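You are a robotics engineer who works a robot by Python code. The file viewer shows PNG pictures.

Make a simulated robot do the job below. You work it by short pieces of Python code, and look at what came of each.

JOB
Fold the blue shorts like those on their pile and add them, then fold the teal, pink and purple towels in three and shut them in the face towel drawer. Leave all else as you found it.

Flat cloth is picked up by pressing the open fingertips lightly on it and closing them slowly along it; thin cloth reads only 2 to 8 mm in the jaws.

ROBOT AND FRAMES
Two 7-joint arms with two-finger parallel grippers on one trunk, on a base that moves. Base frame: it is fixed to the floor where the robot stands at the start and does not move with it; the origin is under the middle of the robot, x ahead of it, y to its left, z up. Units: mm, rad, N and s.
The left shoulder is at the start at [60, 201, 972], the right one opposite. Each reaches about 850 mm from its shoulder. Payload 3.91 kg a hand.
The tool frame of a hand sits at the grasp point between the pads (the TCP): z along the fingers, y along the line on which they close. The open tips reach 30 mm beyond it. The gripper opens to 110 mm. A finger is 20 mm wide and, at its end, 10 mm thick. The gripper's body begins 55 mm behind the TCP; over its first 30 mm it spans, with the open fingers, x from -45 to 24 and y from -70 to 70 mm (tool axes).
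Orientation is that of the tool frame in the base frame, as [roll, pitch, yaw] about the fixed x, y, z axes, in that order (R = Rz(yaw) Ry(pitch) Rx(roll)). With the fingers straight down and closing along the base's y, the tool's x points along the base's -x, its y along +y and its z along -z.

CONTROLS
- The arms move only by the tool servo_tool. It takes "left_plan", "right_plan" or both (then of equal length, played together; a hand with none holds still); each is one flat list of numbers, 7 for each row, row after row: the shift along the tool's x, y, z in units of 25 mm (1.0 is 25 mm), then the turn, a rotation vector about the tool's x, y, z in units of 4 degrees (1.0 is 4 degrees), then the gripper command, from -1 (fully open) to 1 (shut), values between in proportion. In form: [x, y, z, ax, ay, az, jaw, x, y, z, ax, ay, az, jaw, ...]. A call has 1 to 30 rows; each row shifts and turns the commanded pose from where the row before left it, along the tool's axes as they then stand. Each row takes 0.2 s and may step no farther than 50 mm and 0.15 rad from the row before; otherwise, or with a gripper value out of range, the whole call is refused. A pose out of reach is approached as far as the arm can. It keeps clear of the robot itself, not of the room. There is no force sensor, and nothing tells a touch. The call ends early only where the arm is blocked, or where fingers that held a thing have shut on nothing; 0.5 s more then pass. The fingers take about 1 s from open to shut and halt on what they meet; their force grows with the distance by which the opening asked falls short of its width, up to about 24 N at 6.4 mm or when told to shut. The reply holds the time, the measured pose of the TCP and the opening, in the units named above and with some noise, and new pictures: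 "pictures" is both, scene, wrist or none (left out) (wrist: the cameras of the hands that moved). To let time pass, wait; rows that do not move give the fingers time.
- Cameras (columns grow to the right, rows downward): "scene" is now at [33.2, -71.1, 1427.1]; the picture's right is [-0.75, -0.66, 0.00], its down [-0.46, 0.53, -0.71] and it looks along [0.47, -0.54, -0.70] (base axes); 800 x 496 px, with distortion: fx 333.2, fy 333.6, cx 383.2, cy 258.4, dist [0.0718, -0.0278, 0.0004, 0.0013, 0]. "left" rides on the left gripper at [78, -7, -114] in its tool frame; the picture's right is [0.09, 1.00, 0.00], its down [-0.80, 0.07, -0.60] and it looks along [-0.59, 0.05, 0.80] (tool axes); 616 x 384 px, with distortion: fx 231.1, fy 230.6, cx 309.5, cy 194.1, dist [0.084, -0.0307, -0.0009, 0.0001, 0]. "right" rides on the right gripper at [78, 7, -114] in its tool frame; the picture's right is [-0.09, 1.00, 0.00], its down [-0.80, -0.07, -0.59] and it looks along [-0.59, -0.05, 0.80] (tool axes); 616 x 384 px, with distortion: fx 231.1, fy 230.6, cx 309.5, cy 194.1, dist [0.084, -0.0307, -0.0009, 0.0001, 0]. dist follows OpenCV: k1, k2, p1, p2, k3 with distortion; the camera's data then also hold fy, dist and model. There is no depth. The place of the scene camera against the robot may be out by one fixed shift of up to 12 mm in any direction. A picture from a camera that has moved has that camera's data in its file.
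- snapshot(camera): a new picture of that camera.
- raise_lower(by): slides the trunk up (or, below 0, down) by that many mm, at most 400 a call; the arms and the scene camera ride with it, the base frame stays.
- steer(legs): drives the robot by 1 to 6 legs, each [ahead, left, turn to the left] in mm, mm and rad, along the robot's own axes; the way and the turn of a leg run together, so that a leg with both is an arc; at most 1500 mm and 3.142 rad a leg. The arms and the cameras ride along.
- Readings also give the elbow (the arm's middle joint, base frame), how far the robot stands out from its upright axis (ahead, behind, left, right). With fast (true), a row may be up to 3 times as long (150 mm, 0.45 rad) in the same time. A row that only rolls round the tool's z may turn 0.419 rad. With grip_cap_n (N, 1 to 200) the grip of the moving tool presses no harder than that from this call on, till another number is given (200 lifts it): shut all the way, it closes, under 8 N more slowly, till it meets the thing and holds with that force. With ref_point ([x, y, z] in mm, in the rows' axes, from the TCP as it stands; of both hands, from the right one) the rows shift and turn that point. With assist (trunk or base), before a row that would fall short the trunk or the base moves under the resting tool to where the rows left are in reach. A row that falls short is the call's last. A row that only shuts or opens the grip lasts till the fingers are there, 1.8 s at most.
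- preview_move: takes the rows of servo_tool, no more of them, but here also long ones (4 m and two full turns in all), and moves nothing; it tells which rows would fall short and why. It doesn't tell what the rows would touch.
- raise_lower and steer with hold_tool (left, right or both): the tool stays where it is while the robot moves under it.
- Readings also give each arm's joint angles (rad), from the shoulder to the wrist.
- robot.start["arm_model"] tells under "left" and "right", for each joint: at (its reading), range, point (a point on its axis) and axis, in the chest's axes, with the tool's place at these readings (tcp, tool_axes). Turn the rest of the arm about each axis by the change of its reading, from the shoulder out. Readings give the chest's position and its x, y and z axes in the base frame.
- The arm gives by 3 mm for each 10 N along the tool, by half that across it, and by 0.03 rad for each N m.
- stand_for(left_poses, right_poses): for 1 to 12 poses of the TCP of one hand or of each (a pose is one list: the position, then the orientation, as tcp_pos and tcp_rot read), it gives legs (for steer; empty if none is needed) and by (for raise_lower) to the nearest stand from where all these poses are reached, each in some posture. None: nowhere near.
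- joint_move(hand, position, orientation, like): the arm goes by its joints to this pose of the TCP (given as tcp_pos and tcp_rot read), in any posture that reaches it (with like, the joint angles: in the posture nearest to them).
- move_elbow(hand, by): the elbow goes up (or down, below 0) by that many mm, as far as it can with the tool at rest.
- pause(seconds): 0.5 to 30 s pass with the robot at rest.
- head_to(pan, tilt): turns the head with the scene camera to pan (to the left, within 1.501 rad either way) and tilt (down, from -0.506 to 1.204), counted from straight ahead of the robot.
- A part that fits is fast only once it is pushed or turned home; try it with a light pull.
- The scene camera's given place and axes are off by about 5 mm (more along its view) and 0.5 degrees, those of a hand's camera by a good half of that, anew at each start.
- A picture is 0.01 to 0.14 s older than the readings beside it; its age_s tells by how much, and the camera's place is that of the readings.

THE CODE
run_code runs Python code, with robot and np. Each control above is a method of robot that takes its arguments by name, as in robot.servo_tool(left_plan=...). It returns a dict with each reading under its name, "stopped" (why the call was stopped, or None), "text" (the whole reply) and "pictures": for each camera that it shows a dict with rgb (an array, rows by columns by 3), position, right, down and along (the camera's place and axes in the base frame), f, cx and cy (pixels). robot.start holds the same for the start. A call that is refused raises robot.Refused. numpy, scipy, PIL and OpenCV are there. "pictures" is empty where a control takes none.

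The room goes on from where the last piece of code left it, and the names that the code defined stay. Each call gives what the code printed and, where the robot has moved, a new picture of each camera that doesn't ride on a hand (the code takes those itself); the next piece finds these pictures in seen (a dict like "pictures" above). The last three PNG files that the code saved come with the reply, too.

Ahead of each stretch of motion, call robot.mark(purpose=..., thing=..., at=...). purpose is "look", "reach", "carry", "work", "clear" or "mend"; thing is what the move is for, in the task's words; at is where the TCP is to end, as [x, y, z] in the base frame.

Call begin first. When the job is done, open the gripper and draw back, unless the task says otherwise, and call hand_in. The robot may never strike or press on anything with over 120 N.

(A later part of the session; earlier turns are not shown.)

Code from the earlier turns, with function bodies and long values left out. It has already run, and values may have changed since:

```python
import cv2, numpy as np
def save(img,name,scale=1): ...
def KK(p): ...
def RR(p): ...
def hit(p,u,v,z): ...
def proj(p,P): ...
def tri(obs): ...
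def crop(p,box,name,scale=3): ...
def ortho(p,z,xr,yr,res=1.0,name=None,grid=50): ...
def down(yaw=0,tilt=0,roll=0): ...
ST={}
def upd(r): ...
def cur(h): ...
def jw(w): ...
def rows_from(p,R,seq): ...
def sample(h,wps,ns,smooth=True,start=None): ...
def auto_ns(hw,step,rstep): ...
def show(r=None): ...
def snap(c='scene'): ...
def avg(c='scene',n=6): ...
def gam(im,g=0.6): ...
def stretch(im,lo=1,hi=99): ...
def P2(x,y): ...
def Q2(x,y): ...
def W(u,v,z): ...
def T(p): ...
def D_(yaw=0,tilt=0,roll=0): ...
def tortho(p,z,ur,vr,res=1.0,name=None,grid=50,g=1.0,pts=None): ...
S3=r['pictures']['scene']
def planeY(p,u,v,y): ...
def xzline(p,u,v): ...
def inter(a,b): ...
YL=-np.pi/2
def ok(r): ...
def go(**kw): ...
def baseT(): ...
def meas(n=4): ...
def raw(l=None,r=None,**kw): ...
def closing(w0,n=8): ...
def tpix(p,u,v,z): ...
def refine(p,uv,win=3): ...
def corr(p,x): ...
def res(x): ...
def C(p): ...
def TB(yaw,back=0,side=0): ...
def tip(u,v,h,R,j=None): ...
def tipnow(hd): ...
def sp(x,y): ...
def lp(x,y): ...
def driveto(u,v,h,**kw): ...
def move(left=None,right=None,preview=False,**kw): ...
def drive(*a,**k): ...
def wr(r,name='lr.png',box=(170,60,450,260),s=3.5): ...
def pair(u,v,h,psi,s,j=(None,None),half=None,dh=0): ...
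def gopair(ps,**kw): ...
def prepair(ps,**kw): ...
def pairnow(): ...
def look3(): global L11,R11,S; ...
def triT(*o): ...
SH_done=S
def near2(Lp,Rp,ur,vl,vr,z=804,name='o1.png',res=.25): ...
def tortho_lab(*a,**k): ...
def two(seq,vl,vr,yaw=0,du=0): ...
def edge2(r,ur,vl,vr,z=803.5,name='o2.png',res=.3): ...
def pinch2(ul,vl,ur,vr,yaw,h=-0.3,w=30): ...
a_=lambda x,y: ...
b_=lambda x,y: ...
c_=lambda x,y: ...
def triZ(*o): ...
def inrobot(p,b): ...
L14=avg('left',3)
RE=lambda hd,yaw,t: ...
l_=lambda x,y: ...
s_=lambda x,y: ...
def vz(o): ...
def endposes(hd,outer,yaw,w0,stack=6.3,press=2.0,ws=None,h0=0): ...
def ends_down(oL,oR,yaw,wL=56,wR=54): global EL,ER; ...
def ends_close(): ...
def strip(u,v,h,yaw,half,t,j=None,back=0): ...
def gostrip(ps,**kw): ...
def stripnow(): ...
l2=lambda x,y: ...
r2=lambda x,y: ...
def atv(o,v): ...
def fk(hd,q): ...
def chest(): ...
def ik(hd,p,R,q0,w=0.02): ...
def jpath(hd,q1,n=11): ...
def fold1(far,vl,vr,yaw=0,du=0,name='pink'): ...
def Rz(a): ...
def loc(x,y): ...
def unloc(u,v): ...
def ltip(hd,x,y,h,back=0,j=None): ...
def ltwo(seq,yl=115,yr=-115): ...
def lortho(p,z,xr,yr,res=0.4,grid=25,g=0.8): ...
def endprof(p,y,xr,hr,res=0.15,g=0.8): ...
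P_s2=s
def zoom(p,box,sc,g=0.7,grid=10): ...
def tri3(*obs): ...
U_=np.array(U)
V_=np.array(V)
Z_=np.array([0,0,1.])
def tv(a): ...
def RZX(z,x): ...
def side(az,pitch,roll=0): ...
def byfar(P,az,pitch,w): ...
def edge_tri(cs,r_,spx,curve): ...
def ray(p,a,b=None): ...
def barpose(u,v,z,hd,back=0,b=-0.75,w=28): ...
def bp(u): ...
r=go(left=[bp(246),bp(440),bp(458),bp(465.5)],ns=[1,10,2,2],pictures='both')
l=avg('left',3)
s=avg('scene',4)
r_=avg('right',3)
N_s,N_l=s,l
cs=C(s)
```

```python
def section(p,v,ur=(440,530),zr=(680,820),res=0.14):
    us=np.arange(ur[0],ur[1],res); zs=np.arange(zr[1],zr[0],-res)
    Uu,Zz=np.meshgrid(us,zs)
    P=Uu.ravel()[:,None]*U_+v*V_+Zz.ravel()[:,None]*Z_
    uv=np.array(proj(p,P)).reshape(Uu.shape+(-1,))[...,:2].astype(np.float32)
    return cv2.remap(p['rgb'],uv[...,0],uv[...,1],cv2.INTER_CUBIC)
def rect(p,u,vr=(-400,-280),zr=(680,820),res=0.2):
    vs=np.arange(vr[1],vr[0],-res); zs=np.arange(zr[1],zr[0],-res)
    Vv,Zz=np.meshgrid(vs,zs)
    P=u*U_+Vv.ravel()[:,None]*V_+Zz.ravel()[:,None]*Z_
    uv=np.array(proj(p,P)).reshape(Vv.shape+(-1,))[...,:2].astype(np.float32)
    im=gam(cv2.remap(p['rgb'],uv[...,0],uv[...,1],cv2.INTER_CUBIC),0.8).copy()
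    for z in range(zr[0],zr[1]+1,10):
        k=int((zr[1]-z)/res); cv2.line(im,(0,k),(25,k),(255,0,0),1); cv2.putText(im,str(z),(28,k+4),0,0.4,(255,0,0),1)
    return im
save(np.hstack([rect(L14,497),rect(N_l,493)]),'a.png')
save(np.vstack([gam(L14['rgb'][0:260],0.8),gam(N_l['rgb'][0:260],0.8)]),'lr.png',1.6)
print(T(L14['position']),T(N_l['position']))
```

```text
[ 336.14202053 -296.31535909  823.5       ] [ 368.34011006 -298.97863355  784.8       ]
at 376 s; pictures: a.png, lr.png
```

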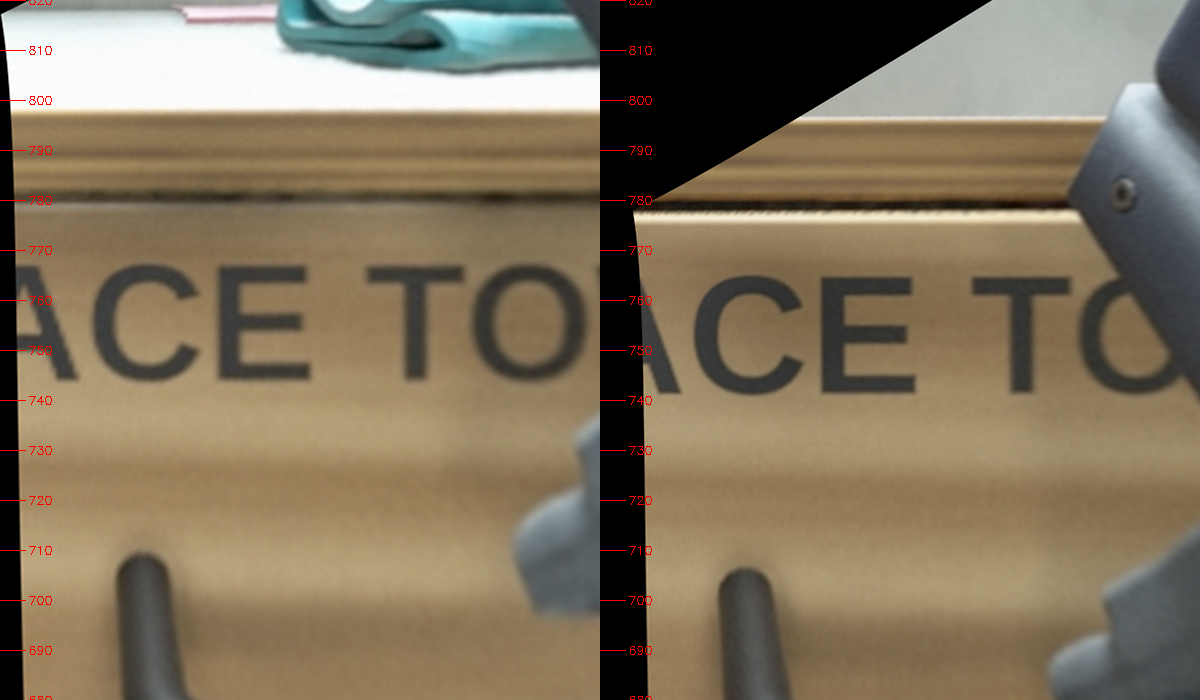

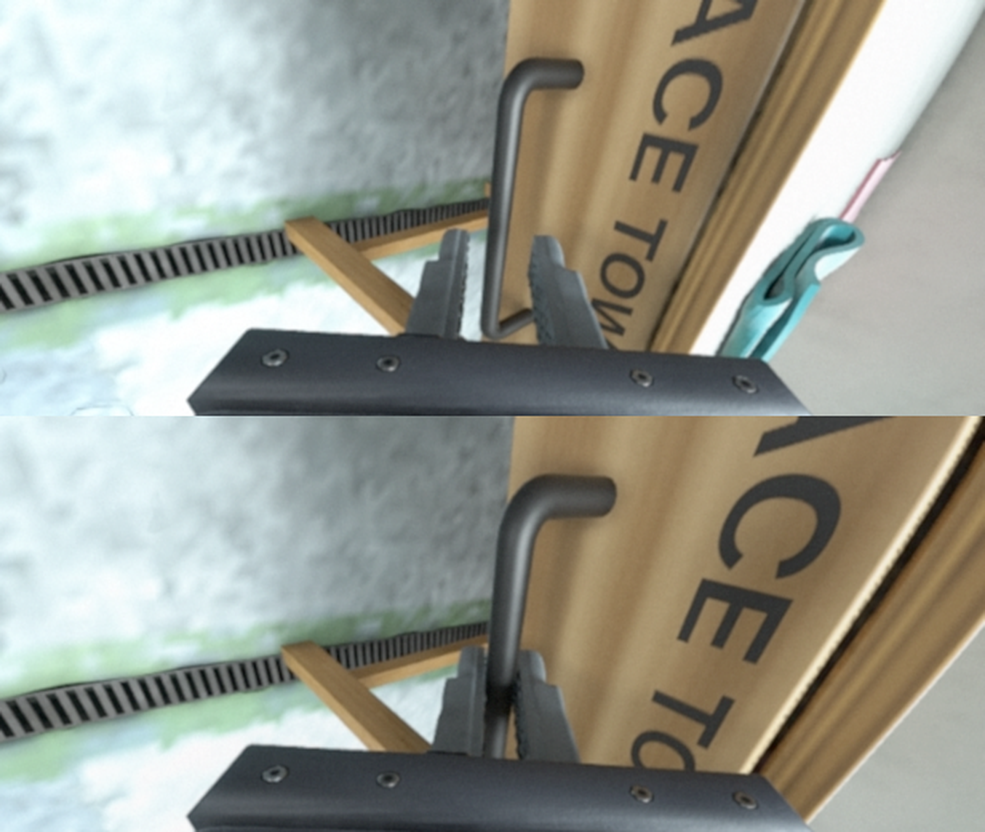

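```python
ims=[]
for nm in ('S0','S3','S4','S_teal','N_s'):
    p=globals()[nm]
    try: pc=C(p)
    except Exception as e: pc=p
    def o_(z):
        us=np.arange(530,420,-0.3); vs=np.arange(-280,-480,-0.45)
        Vv,Uu=np.meshgrid(vs,us)
        P=Uu.ravel()[:,None]*U_+Vv.ravel()[:,None]*V_+z*Z_
        uv=np.array(proj(pc,P)).reshape(Uu.shape+(-1,))[...,:2].astype(np.float32)
        im=gam(cv2.remap(p['rgb'],uv[...,0],uv[...,1],cv2.INTER_CUBIC),0.9).copy()
        for u in range(430,530,10):
            k=int((530-u)/.3); cv2.line(im,(0,k),(im.shape[1],k),(255,255,0),1) if u in (460,500) else cv2.line(im,(0,k),(15,k),(255,0,0),1); cv2.putText(im,str(u),(16,k+4),0,0.35,(255,0,0),1)
        cv2.putText(im,nm,(200,14),0,0.5,(255,0,0),1)
        return im
    ims.append(np.hstack([o_(801),o_(699)]))
save(np.vstack([ims[0],ims[1],ims[4]]),'a.png')
save(np.vstack([ims[2],ims[3]]),'b.png')
```

```text
at 376 s; pictures: a.png, b.png
```

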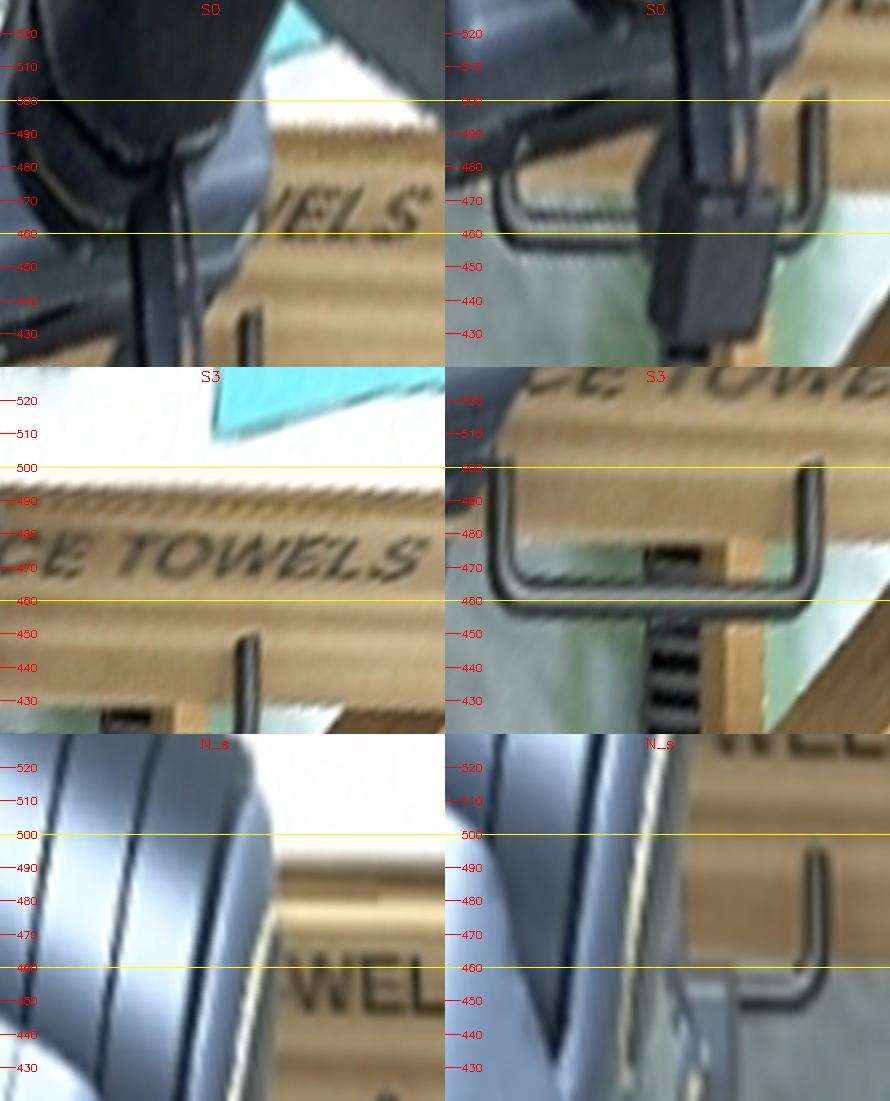

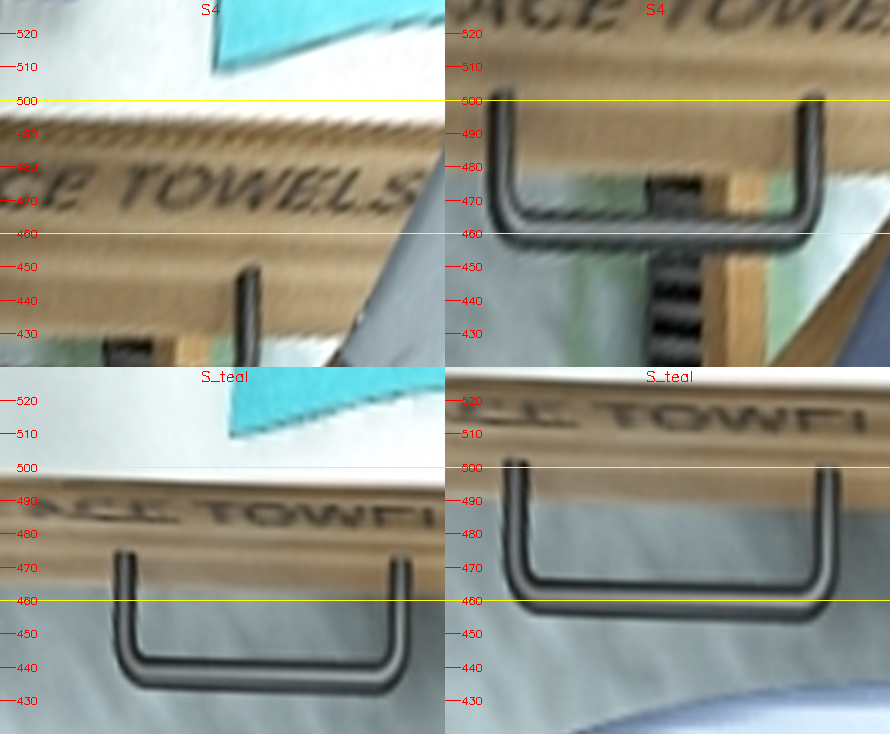

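```python
r=go(left=[bp(469.5)],ns=[3],pictures='wrist')
print(r['stopped'], np.round(T(cur('left')[0]),1), np.round(T(bp(469.5)[0]),1))
l=avg('left',3); s=avg('scene',3)
save(np.hstack([rect(N_l,493),rect(l,493)]),'a.png')
save(zoom(s,(230,250,480,380),4,0.9),'b.png')
show()
```

```text
preview 3 : every row is in reach
left at [ 372.2 -461.7  704.9] err [-5.2 -0.1 -1.4] rerr 0.014 w 11.9
None [ 457.6 -377.2  704.9] [ 462.7 -376.   706.3]
left [ 372.2 -461.7  704.9] rot [2.405 0.003 1.365] w 11.9 elb [107.0, -426.0, 1140.0] q [-0.293, 1.585, -0.522, 1.267, 0.106, -0.319, -1.347]
right [  28.1 -728.2  900.8] rot [-3.14   0.     2.941] w 59.5 elb [-99.0, -739.0, 1391.0] q [-0.307, 0.614, -0.38, 2.159, -0.342, 0.421, 0.3]
base [-289.7, -452.3, -0.206] trunk [-554.0, 36.0] out [680.0, 290.0, 290.0, 300.0] t 377.0
at 377 s; pictures: scene, a.png, b.png
```

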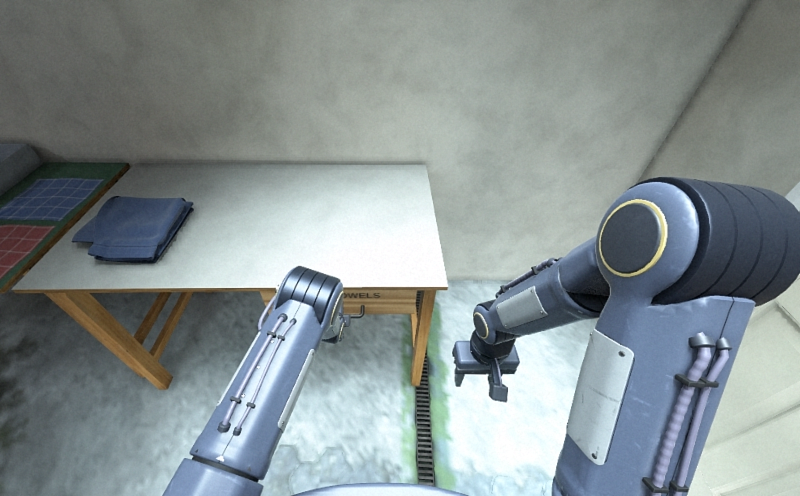

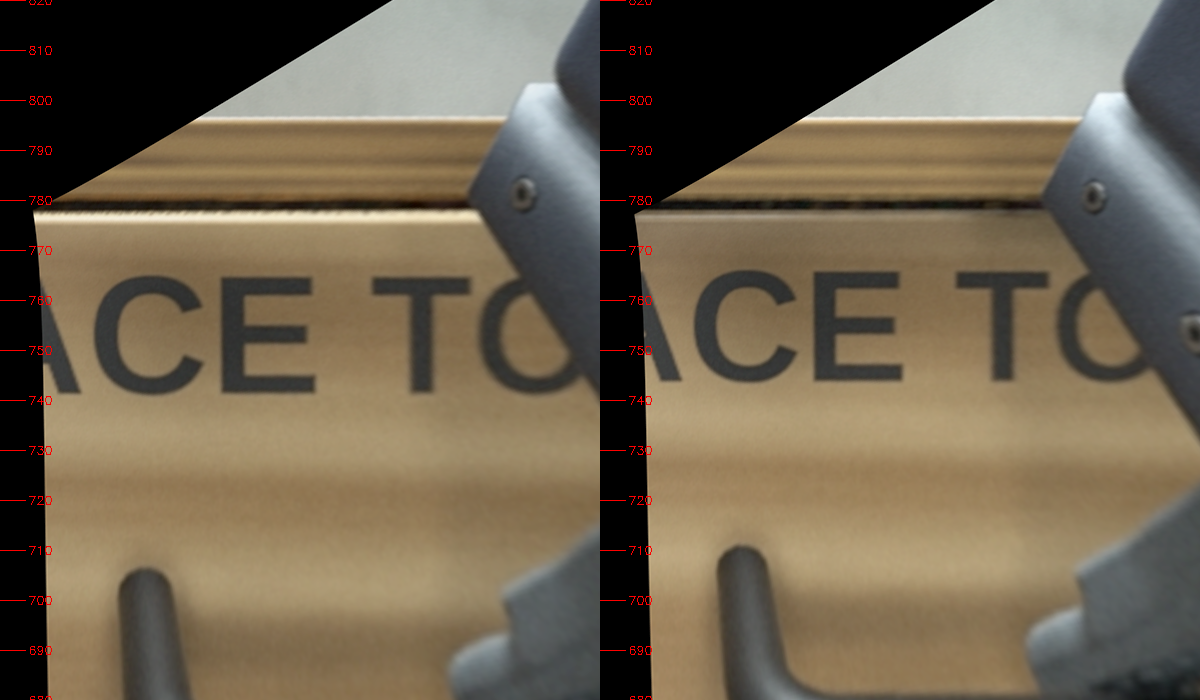

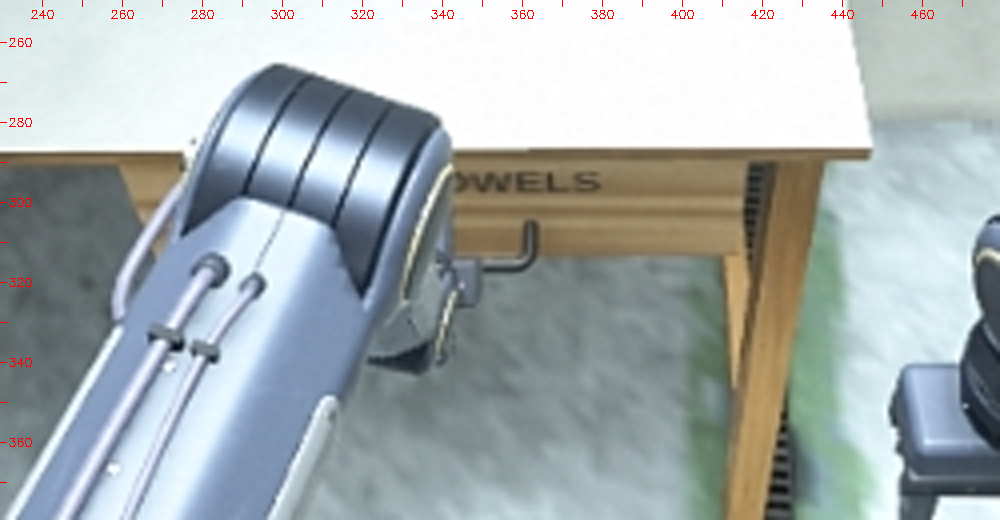

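```python
end=tip(300,-290,20,TB(YL,-0.45),jw(80))
robot.mark(purpose="clear", thing="face towel drawer's handle", at=list(map(float,end[0])))
p,R,_=bp(464.5)
r=go(left=[(p,R,jw(28)),(p,R,jw(28)),barpose(464.5,-376,699,'left',55,w=28),end],ns=[1,2,3,6],pictures='both')
s=avg('scene',6); l=avg('left',3); r_=avg('right',3)
F_s=s
save(zoom(s,(30,150,480,380),2.4,0.9,20),'b.png')
save(np.vstack([gam(l['rgb'][0:260],0.8),gam(r_['rgb'][0:260],0.8)]),'lr.png',1.6)
cs=C(s)
show()
```

```text
preview 12 : every row is in reach
left at [ 230.4 -341.   846.6] err [ 7.8  0.9 -1.4] rerr 0.016 w 79.6
left [ 230.4 -341.   846.6] rot [2.676 0.003 1.365] w 79.6 elb [61.0, -316.0, 1333.0] q [-0.276, 0.902, -0.489, 2.037, -0.208, -0.223, -1.389]
right [  29.5 -727.9  900.4] rot [-3.138  0.     2.941] w 59.5 elb [-99.0, -738.0, 1391.0] q [-0.309, 0.613, -0.382, 2.161, -0.342, 0.419, 0.3]
base [-289.5, -452.3, -0.206] trunk [-554.0, 36.0] out [540.0, 290.0, 320.0, 300.0] t 380.0
at 380 s; pictures: scene, b.png, lr.png
```

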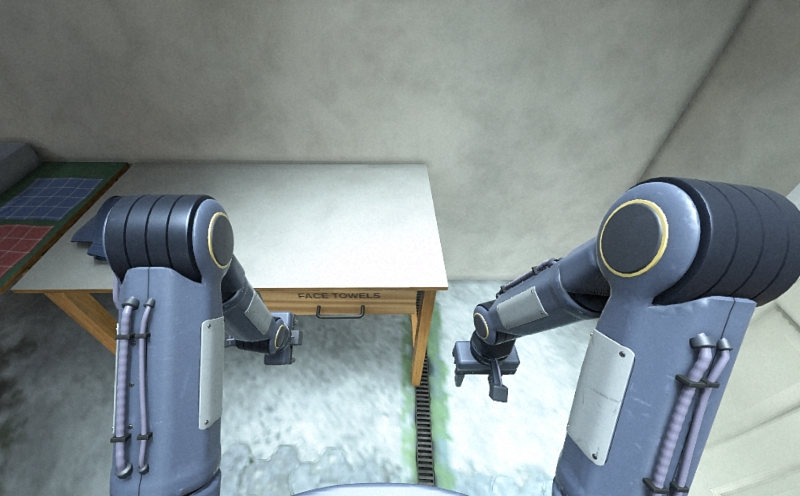

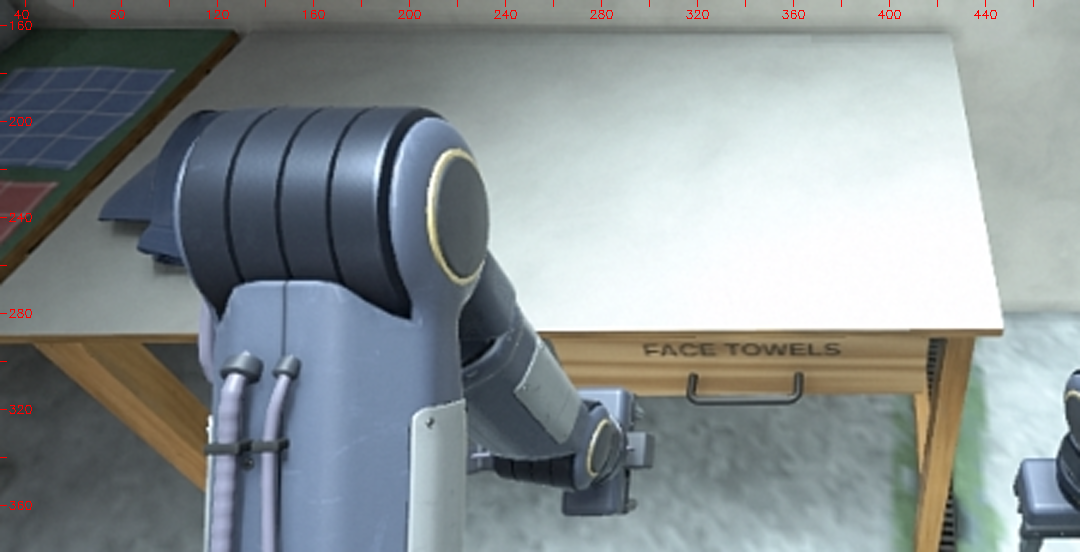

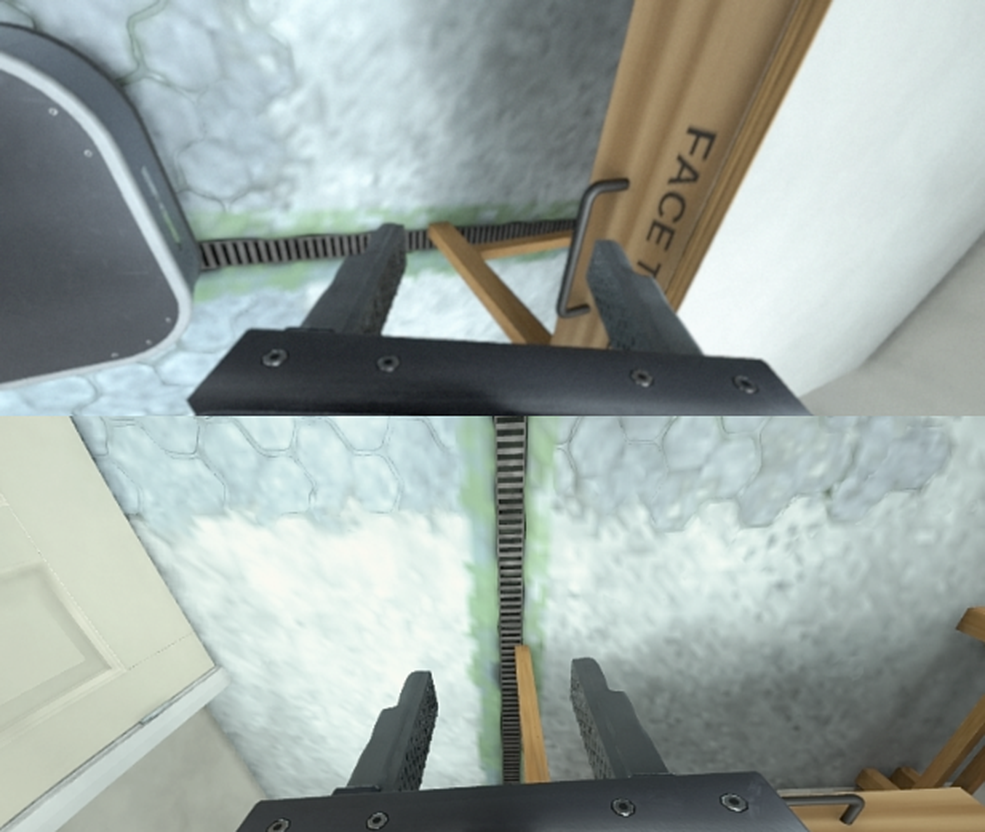

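```python
def o2_(p,z,ur,vr,res):
    pc=C(p); us=np.arange(ur[1],ur[0],-res); vs=np.arange(vr[1],vr[0],-res)
    Vv,Uu=np.meshgrid(vs,us)
    P=Uu.ravel()[:,None]*U_+Vv.ravel()[:,None]*V_+z*Z_
    uv=np.array(proj(pc,P)).reshape(Uu.shape+(-1,))[...,:2].astype(np.float32)
    return gam(cv2.remap(p['rgb'],uv[...,0],uv[...,1],cv2.INTER_CUBIC),0.7).copy()
for nm,p in (('start',S3),('now',F_s)):
    e=o2_(p,801,(470,520),(-470,-440),0.5).astype(float).mean((1,2)); ue=520-0.5*np.argmin(np.gradient(e))
    b=o2_(p,699,(445,472),(-420,-400),0.5).astype(float).mean((1,2)); wgt=np.clip(b.max()-b,0,None)**2
    print(nm,'edge',ue,'bar',round(472-0.5*(wgt@np.arange(len(b)))/wgt.sum(),1))
save(np.hstack([o2_(SH_done,845,(550,930),(130,540),0.8),o2_(P_s2,845,(550,930),(130,540),0.8),o2_(N_s,845,(550,930),(130,540),0.8)]),'a.png',0.8)
print(ST['left_gripper_width'],ST['right_gripper_width'],tipnow('left'),tipnow('right'))
```

```text
start edge 493.0 bar 458.2
now edge 492.0 bar 455.2
79.6 59.5 [ 307.9 -287.7   18.8] [ 175.6 -707.1   69.4]
at 380 s; pictures: a.png
```

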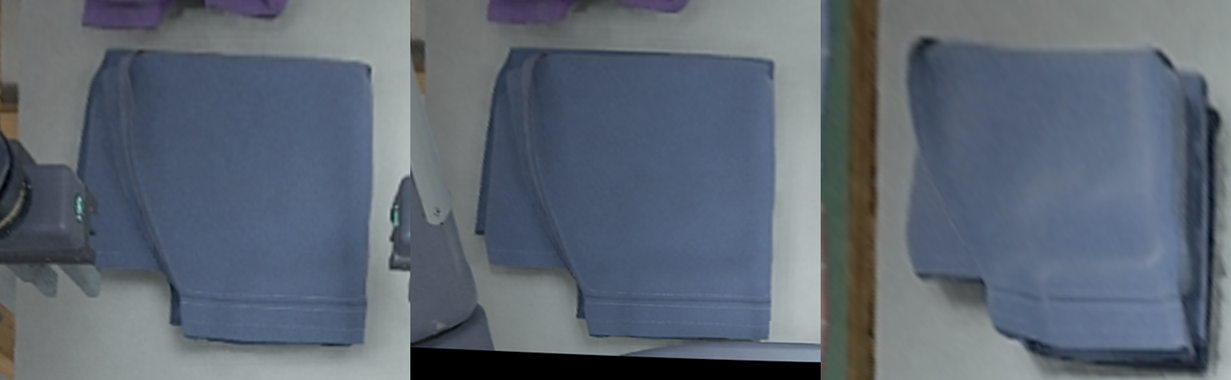

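```python
F_s=avg('scene',10); F_l=avg('left',5)
def crop(p): return zoom(p,(335,278,385,325),10,0.9,5)
save(np.hstack([crop(N_s),crop(F_s)]),'a.png')
for nm,p in (('8 out',N_s),('now',F_s)):
    g=p['rgb'].astype(float).mean(2)
    col=g[280:325,366:400].mean(1); 
    d=np.gradient(col)
    def sub(k,arr): 
        a,b,c=arr[k-1:k+2]; return k+0.5*(a-c)/(a-2*b+c)
    ke=np.argmin(d[:12]); e=280+sub(ke,d)
    kt=12+np.argmin(col[12:20]); w=np.clip(np.median(col[11:24])-col[11:21],0,None); t=291+(w@np.arange(10))/w.sum()
    print(nm,'edge row',round(e,2),'text row',round(t,2),'diff',round(t-e,2), np.round(T(p['position']),1))
save(np.hstack([rect(L14,497),rect(F_l,497)]),'b.png')
print(T(F_l['position']))
```

```text
8 out edge row 286.77 text row 298.1 diff 11.34 [-130.2 -503.2 1564.3]
now edge row 286.92 text row 296.54 diff 9.63 [-127.9 -502.3 1564.1]
[ 237.84309021 -208.12233047  944.2       ]
at 380 s; pictures: a.png, b.png
```

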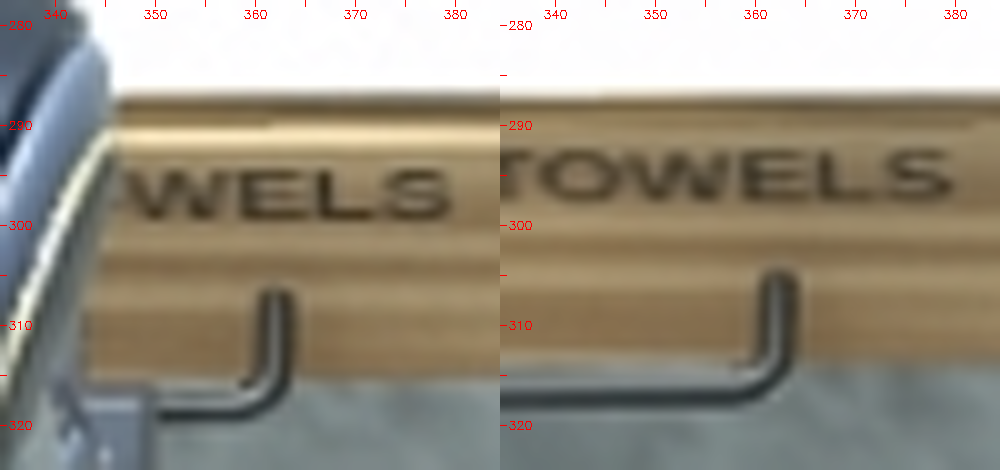

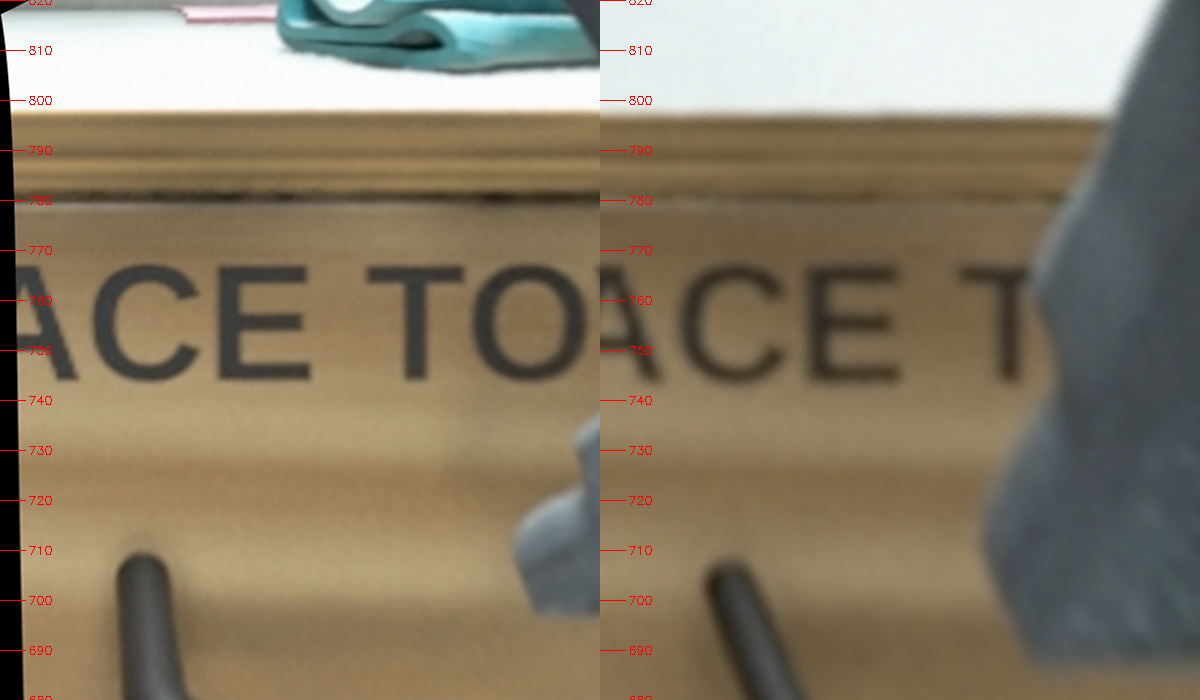

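Request:
hand_in()

```text
Handed in.
```

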